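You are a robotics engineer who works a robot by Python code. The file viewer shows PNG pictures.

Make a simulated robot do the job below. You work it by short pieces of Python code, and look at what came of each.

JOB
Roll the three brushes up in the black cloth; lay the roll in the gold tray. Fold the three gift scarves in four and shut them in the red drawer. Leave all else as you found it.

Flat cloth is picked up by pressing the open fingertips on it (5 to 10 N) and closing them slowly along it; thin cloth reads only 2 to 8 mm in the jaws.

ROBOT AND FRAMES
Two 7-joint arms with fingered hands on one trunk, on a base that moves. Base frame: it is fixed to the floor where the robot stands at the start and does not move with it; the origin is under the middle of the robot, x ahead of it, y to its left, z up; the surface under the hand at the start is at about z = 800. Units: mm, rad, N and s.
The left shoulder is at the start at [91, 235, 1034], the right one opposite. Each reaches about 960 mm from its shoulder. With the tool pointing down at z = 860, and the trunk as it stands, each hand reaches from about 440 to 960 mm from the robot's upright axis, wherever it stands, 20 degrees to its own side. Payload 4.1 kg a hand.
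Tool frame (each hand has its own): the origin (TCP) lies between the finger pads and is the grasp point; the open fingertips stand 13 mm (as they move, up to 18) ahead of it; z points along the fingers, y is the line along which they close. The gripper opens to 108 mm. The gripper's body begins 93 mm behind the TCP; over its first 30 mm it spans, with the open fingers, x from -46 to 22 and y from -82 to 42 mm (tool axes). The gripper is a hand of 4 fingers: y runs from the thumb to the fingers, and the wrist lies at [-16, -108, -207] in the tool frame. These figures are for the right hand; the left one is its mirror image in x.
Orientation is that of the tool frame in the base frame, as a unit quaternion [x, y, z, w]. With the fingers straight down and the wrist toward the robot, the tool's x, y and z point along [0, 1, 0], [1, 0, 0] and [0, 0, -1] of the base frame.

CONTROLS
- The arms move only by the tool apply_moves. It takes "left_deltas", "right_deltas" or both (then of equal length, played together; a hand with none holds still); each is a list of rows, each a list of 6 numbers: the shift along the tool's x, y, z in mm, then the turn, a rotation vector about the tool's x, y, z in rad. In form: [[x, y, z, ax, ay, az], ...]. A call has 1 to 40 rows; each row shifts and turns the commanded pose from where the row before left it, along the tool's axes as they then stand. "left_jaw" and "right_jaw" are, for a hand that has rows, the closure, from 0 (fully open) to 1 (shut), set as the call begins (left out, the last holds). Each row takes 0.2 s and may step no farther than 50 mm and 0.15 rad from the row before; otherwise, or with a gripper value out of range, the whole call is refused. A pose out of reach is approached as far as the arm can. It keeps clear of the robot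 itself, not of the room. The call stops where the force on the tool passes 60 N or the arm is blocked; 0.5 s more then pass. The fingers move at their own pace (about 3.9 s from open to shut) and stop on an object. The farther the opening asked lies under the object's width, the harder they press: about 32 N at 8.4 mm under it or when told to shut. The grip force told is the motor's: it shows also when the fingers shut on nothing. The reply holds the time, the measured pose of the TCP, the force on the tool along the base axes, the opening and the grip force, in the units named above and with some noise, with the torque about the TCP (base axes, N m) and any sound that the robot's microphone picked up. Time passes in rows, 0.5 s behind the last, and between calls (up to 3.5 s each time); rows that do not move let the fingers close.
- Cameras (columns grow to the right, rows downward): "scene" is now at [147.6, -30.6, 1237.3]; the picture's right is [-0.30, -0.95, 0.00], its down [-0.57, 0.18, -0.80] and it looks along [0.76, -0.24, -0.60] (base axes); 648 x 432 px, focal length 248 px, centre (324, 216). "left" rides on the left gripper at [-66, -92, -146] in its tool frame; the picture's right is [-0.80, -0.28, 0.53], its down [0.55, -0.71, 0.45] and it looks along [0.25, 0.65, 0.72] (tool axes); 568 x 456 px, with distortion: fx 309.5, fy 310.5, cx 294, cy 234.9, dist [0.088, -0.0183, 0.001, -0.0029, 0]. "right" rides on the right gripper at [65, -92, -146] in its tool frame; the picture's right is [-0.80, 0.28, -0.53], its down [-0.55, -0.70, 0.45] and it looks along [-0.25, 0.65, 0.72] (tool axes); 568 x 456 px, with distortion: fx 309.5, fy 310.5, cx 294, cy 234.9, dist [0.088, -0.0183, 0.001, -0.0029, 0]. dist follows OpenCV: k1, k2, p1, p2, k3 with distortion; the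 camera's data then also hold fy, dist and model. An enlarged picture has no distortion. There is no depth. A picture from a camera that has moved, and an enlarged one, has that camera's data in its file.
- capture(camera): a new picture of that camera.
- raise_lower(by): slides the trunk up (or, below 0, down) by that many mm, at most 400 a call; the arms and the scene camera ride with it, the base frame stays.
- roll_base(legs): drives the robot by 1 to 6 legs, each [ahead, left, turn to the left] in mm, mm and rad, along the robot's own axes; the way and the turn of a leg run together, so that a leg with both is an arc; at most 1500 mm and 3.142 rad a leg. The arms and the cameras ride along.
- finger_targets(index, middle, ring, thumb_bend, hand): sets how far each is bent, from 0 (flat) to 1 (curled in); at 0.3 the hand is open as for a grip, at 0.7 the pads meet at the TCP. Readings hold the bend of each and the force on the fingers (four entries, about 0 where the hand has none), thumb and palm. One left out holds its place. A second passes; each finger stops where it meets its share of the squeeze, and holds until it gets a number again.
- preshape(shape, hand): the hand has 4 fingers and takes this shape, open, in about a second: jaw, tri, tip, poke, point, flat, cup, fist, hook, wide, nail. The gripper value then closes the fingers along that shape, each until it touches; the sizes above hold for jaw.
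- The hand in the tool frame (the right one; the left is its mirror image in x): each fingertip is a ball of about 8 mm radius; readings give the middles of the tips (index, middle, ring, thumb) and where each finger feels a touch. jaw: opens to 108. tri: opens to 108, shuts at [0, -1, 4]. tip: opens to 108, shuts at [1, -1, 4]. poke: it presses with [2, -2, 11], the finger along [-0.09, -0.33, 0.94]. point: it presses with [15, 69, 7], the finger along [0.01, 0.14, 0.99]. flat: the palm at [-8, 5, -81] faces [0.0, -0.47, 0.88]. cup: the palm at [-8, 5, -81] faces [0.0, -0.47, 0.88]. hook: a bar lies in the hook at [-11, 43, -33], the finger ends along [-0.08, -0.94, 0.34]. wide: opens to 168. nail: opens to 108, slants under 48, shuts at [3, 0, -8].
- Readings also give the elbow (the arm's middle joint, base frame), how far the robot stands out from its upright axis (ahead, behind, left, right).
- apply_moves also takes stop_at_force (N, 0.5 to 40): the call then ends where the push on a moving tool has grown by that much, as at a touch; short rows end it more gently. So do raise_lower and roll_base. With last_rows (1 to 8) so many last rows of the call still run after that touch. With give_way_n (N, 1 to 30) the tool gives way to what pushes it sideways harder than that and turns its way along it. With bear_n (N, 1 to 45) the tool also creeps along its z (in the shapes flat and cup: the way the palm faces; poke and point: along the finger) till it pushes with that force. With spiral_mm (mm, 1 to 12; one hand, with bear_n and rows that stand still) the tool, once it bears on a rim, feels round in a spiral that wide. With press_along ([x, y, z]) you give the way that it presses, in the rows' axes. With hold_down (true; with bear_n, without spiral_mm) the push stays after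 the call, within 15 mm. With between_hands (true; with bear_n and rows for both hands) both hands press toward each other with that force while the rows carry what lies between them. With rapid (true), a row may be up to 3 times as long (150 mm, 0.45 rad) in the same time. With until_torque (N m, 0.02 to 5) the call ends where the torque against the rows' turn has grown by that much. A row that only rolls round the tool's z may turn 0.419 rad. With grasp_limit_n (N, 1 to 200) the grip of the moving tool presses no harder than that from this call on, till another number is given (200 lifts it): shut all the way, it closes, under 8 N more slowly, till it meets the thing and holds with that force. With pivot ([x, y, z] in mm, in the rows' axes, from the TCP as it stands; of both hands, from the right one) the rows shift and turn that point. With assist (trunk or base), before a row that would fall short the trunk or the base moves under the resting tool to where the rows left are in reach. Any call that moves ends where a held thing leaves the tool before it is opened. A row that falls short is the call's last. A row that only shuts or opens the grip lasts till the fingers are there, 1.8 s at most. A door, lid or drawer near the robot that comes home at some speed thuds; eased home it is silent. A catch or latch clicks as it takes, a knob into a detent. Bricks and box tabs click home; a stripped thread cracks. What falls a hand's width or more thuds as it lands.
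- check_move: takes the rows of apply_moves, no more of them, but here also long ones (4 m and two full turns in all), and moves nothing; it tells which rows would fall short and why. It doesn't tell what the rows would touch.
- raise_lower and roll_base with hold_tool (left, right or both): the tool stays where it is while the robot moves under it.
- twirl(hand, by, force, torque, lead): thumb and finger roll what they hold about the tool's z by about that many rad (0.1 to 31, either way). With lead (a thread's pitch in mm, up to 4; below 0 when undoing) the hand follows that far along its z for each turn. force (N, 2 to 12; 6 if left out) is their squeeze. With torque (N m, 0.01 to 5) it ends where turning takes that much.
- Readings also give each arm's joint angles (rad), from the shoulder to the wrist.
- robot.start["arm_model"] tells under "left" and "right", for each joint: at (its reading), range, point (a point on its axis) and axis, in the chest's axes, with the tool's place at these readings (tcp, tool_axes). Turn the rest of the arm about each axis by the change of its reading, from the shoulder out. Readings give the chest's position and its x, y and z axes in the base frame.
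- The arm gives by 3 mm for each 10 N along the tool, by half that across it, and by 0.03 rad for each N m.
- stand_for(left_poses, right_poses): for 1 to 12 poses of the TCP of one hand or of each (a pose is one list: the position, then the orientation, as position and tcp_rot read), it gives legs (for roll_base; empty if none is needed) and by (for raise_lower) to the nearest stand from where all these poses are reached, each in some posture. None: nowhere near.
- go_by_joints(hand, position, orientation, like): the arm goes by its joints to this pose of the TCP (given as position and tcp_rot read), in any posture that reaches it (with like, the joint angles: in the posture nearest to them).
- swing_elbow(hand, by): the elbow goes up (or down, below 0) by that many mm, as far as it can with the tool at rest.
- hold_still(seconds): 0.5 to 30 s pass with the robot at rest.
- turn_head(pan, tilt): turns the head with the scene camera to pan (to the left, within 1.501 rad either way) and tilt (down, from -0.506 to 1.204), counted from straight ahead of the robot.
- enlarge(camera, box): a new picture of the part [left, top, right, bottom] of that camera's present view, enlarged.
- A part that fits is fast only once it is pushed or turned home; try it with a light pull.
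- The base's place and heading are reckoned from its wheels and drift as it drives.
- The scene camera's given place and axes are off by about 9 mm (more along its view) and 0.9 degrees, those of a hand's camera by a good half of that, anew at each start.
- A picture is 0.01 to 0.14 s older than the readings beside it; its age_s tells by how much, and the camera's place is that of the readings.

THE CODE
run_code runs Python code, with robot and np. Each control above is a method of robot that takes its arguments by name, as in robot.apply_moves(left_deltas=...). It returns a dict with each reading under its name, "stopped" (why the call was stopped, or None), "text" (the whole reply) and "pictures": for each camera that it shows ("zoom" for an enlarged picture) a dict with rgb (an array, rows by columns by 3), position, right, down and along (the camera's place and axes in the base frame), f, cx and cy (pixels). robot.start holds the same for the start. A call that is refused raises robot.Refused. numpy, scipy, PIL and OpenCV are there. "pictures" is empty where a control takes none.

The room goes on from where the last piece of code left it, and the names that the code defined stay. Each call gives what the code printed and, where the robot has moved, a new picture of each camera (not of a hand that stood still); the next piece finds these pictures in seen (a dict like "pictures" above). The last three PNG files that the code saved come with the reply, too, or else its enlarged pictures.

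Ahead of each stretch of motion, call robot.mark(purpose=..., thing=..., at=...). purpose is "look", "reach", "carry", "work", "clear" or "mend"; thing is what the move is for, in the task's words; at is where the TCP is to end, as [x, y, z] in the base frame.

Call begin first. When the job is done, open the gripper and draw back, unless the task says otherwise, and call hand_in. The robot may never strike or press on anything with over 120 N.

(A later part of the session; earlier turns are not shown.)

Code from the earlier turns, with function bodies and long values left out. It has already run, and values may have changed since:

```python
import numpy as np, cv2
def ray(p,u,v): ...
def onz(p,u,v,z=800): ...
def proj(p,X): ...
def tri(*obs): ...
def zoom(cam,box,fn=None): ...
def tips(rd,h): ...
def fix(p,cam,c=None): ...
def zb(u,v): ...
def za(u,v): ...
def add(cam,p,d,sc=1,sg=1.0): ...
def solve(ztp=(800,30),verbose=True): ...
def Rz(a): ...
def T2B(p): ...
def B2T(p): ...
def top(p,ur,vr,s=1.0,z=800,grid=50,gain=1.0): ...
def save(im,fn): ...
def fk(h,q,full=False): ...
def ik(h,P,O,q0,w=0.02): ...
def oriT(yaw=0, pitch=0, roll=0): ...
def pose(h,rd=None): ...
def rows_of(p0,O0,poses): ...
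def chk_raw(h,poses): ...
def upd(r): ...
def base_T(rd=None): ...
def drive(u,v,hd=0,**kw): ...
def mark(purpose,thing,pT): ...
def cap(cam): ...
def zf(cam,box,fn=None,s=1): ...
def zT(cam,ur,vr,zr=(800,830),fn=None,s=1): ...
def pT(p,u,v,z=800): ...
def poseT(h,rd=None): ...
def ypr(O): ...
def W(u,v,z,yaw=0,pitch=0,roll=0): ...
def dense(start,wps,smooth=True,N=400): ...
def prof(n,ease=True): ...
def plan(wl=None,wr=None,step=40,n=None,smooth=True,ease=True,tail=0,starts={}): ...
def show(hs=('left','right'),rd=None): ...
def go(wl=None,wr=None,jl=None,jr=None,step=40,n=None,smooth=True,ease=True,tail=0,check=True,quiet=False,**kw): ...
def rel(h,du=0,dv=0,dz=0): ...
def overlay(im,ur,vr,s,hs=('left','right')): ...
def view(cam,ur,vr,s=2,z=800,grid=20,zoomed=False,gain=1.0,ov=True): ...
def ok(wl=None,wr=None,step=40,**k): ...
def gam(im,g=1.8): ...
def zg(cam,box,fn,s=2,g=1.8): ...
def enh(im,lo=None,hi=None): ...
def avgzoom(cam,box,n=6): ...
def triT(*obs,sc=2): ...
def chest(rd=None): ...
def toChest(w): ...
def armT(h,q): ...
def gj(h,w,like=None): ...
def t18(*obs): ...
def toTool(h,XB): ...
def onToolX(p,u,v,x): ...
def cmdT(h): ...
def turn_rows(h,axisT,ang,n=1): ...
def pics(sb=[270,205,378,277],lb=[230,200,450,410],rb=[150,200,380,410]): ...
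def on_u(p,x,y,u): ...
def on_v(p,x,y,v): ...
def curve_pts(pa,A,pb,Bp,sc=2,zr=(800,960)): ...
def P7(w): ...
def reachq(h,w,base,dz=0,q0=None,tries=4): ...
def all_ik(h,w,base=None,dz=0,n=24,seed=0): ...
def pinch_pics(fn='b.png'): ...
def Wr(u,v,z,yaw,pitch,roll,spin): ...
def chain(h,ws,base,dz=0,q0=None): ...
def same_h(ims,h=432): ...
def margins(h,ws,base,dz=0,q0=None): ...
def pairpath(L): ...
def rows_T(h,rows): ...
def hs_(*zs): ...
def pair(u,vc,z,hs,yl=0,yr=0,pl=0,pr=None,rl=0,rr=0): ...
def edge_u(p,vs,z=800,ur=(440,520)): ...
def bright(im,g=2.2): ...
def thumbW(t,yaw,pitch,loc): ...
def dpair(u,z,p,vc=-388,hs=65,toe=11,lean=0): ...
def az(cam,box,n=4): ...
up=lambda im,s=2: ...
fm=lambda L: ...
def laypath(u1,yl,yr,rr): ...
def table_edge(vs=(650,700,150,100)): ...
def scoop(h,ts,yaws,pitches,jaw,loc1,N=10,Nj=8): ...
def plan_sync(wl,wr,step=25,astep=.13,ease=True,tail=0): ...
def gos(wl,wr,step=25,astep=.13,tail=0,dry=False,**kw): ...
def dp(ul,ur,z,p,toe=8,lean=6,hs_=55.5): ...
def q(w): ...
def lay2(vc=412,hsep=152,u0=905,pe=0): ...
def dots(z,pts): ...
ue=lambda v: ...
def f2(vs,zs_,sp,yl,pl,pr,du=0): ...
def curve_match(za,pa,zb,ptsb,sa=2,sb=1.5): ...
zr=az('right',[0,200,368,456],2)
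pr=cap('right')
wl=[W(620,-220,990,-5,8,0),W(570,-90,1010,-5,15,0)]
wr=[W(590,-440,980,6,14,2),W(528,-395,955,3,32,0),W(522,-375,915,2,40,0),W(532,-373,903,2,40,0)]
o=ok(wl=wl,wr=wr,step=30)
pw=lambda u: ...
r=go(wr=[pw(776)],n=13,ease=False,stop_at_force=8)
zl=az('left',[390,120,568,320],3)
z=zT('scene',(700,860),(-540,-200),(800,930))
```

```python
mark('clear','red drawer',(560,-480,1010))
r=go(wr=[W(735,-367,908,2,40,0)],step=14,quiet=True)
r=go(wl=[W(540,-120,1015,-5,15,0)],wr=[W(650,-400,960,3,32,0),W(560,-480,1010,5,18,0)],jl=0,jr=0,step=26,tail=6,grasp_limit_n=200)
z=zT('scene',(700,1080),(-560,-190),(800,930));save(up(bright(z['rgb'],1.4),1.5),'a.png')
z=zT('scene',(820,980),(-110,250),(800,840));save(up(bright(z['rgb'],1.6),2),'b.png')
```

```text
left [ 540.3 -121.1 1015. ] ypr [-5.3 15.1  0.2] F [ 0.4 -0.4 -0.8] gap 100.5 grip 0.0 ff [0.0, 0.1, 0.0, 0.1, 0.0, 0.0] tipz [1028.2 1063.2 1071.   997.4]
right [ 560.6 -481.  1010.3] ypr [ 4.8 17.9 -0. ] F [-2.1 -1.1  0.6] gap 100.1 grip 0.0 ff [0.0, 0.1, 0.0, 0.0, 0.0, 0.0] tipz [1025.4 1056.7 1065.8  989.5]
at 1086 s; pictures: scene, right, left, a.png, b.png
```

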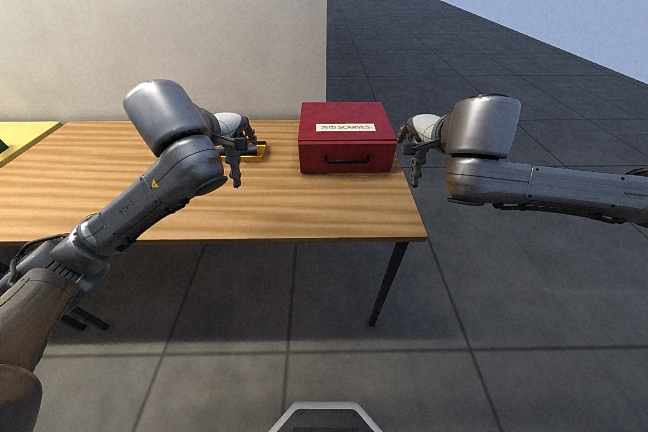

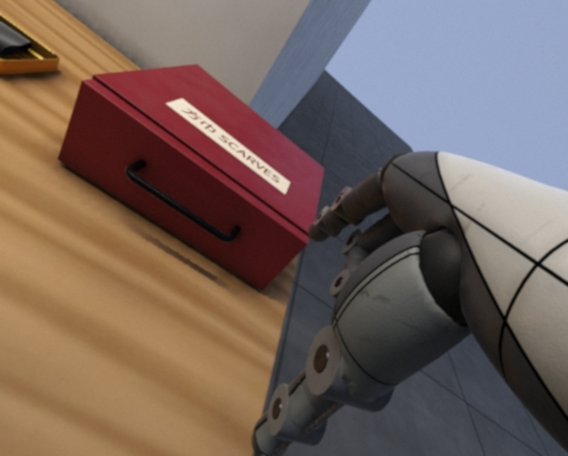

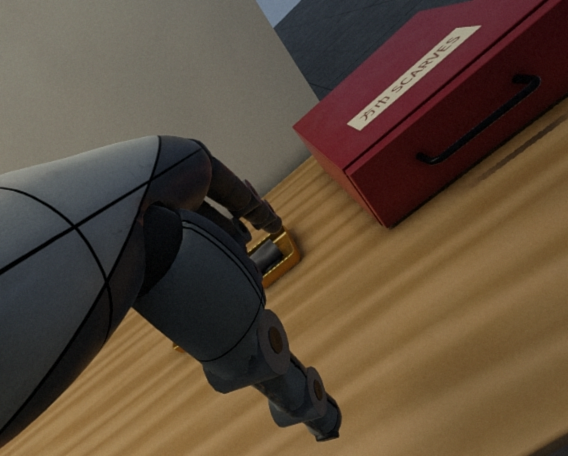

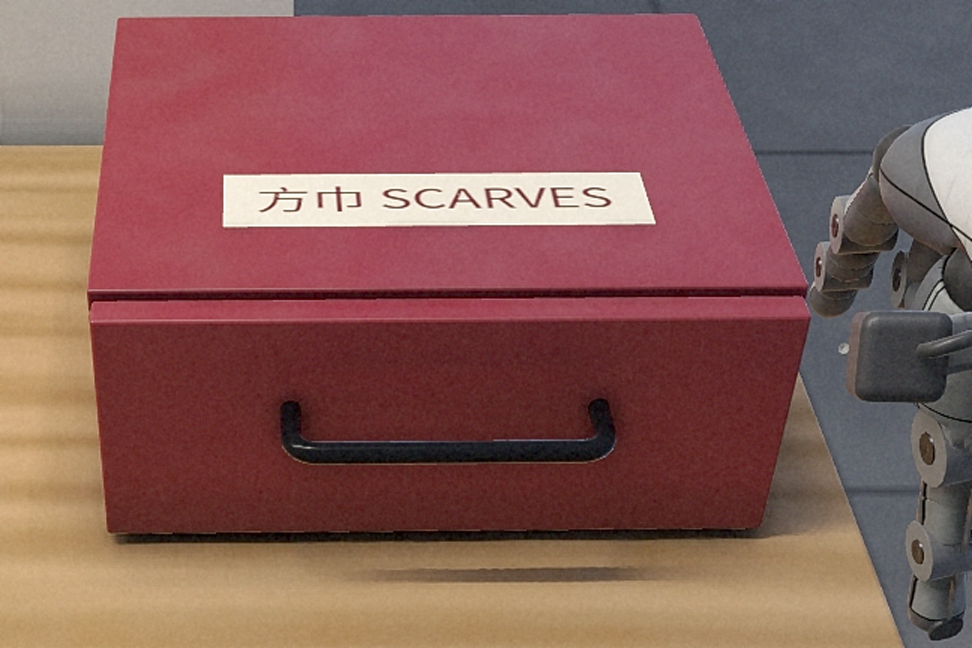

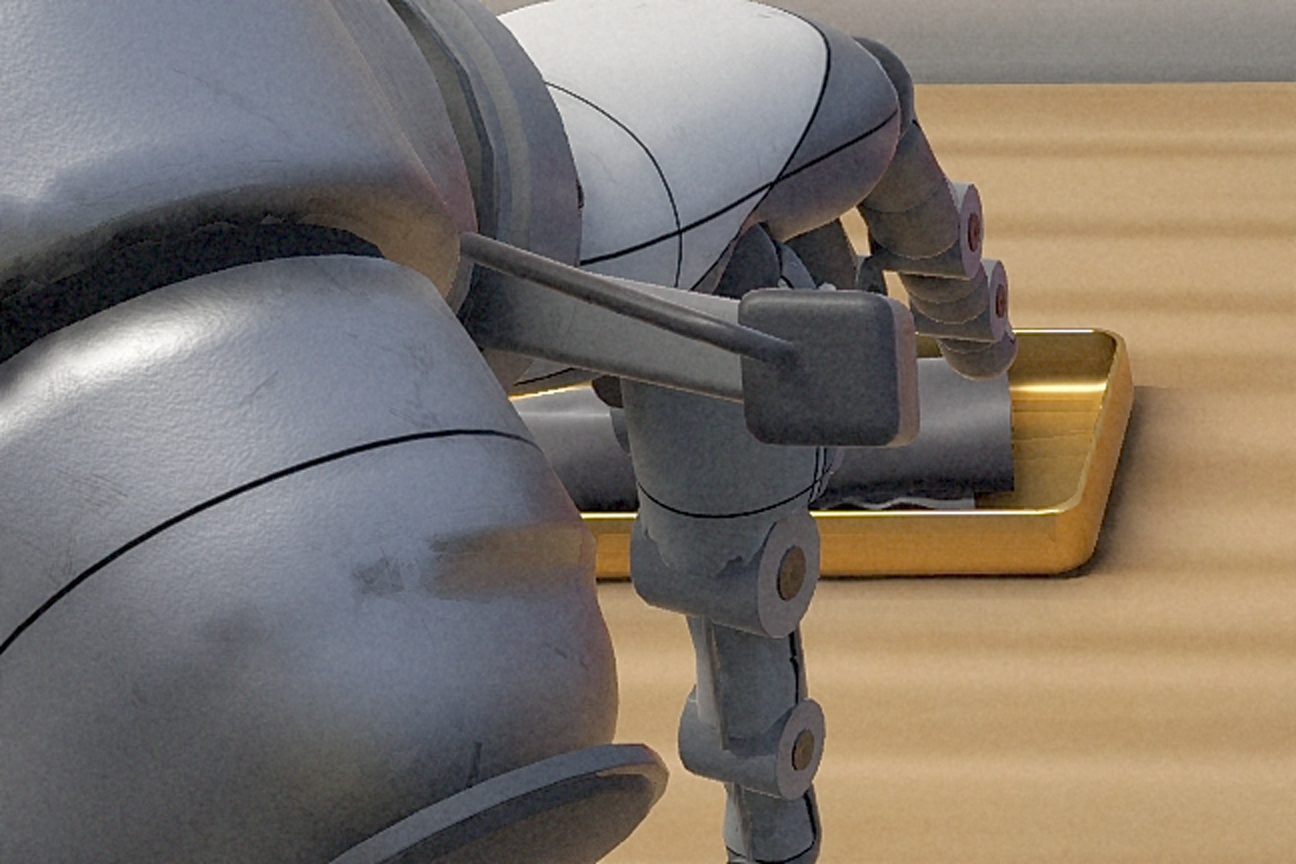

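Request:
hand_in()

```text
Handed in.
```

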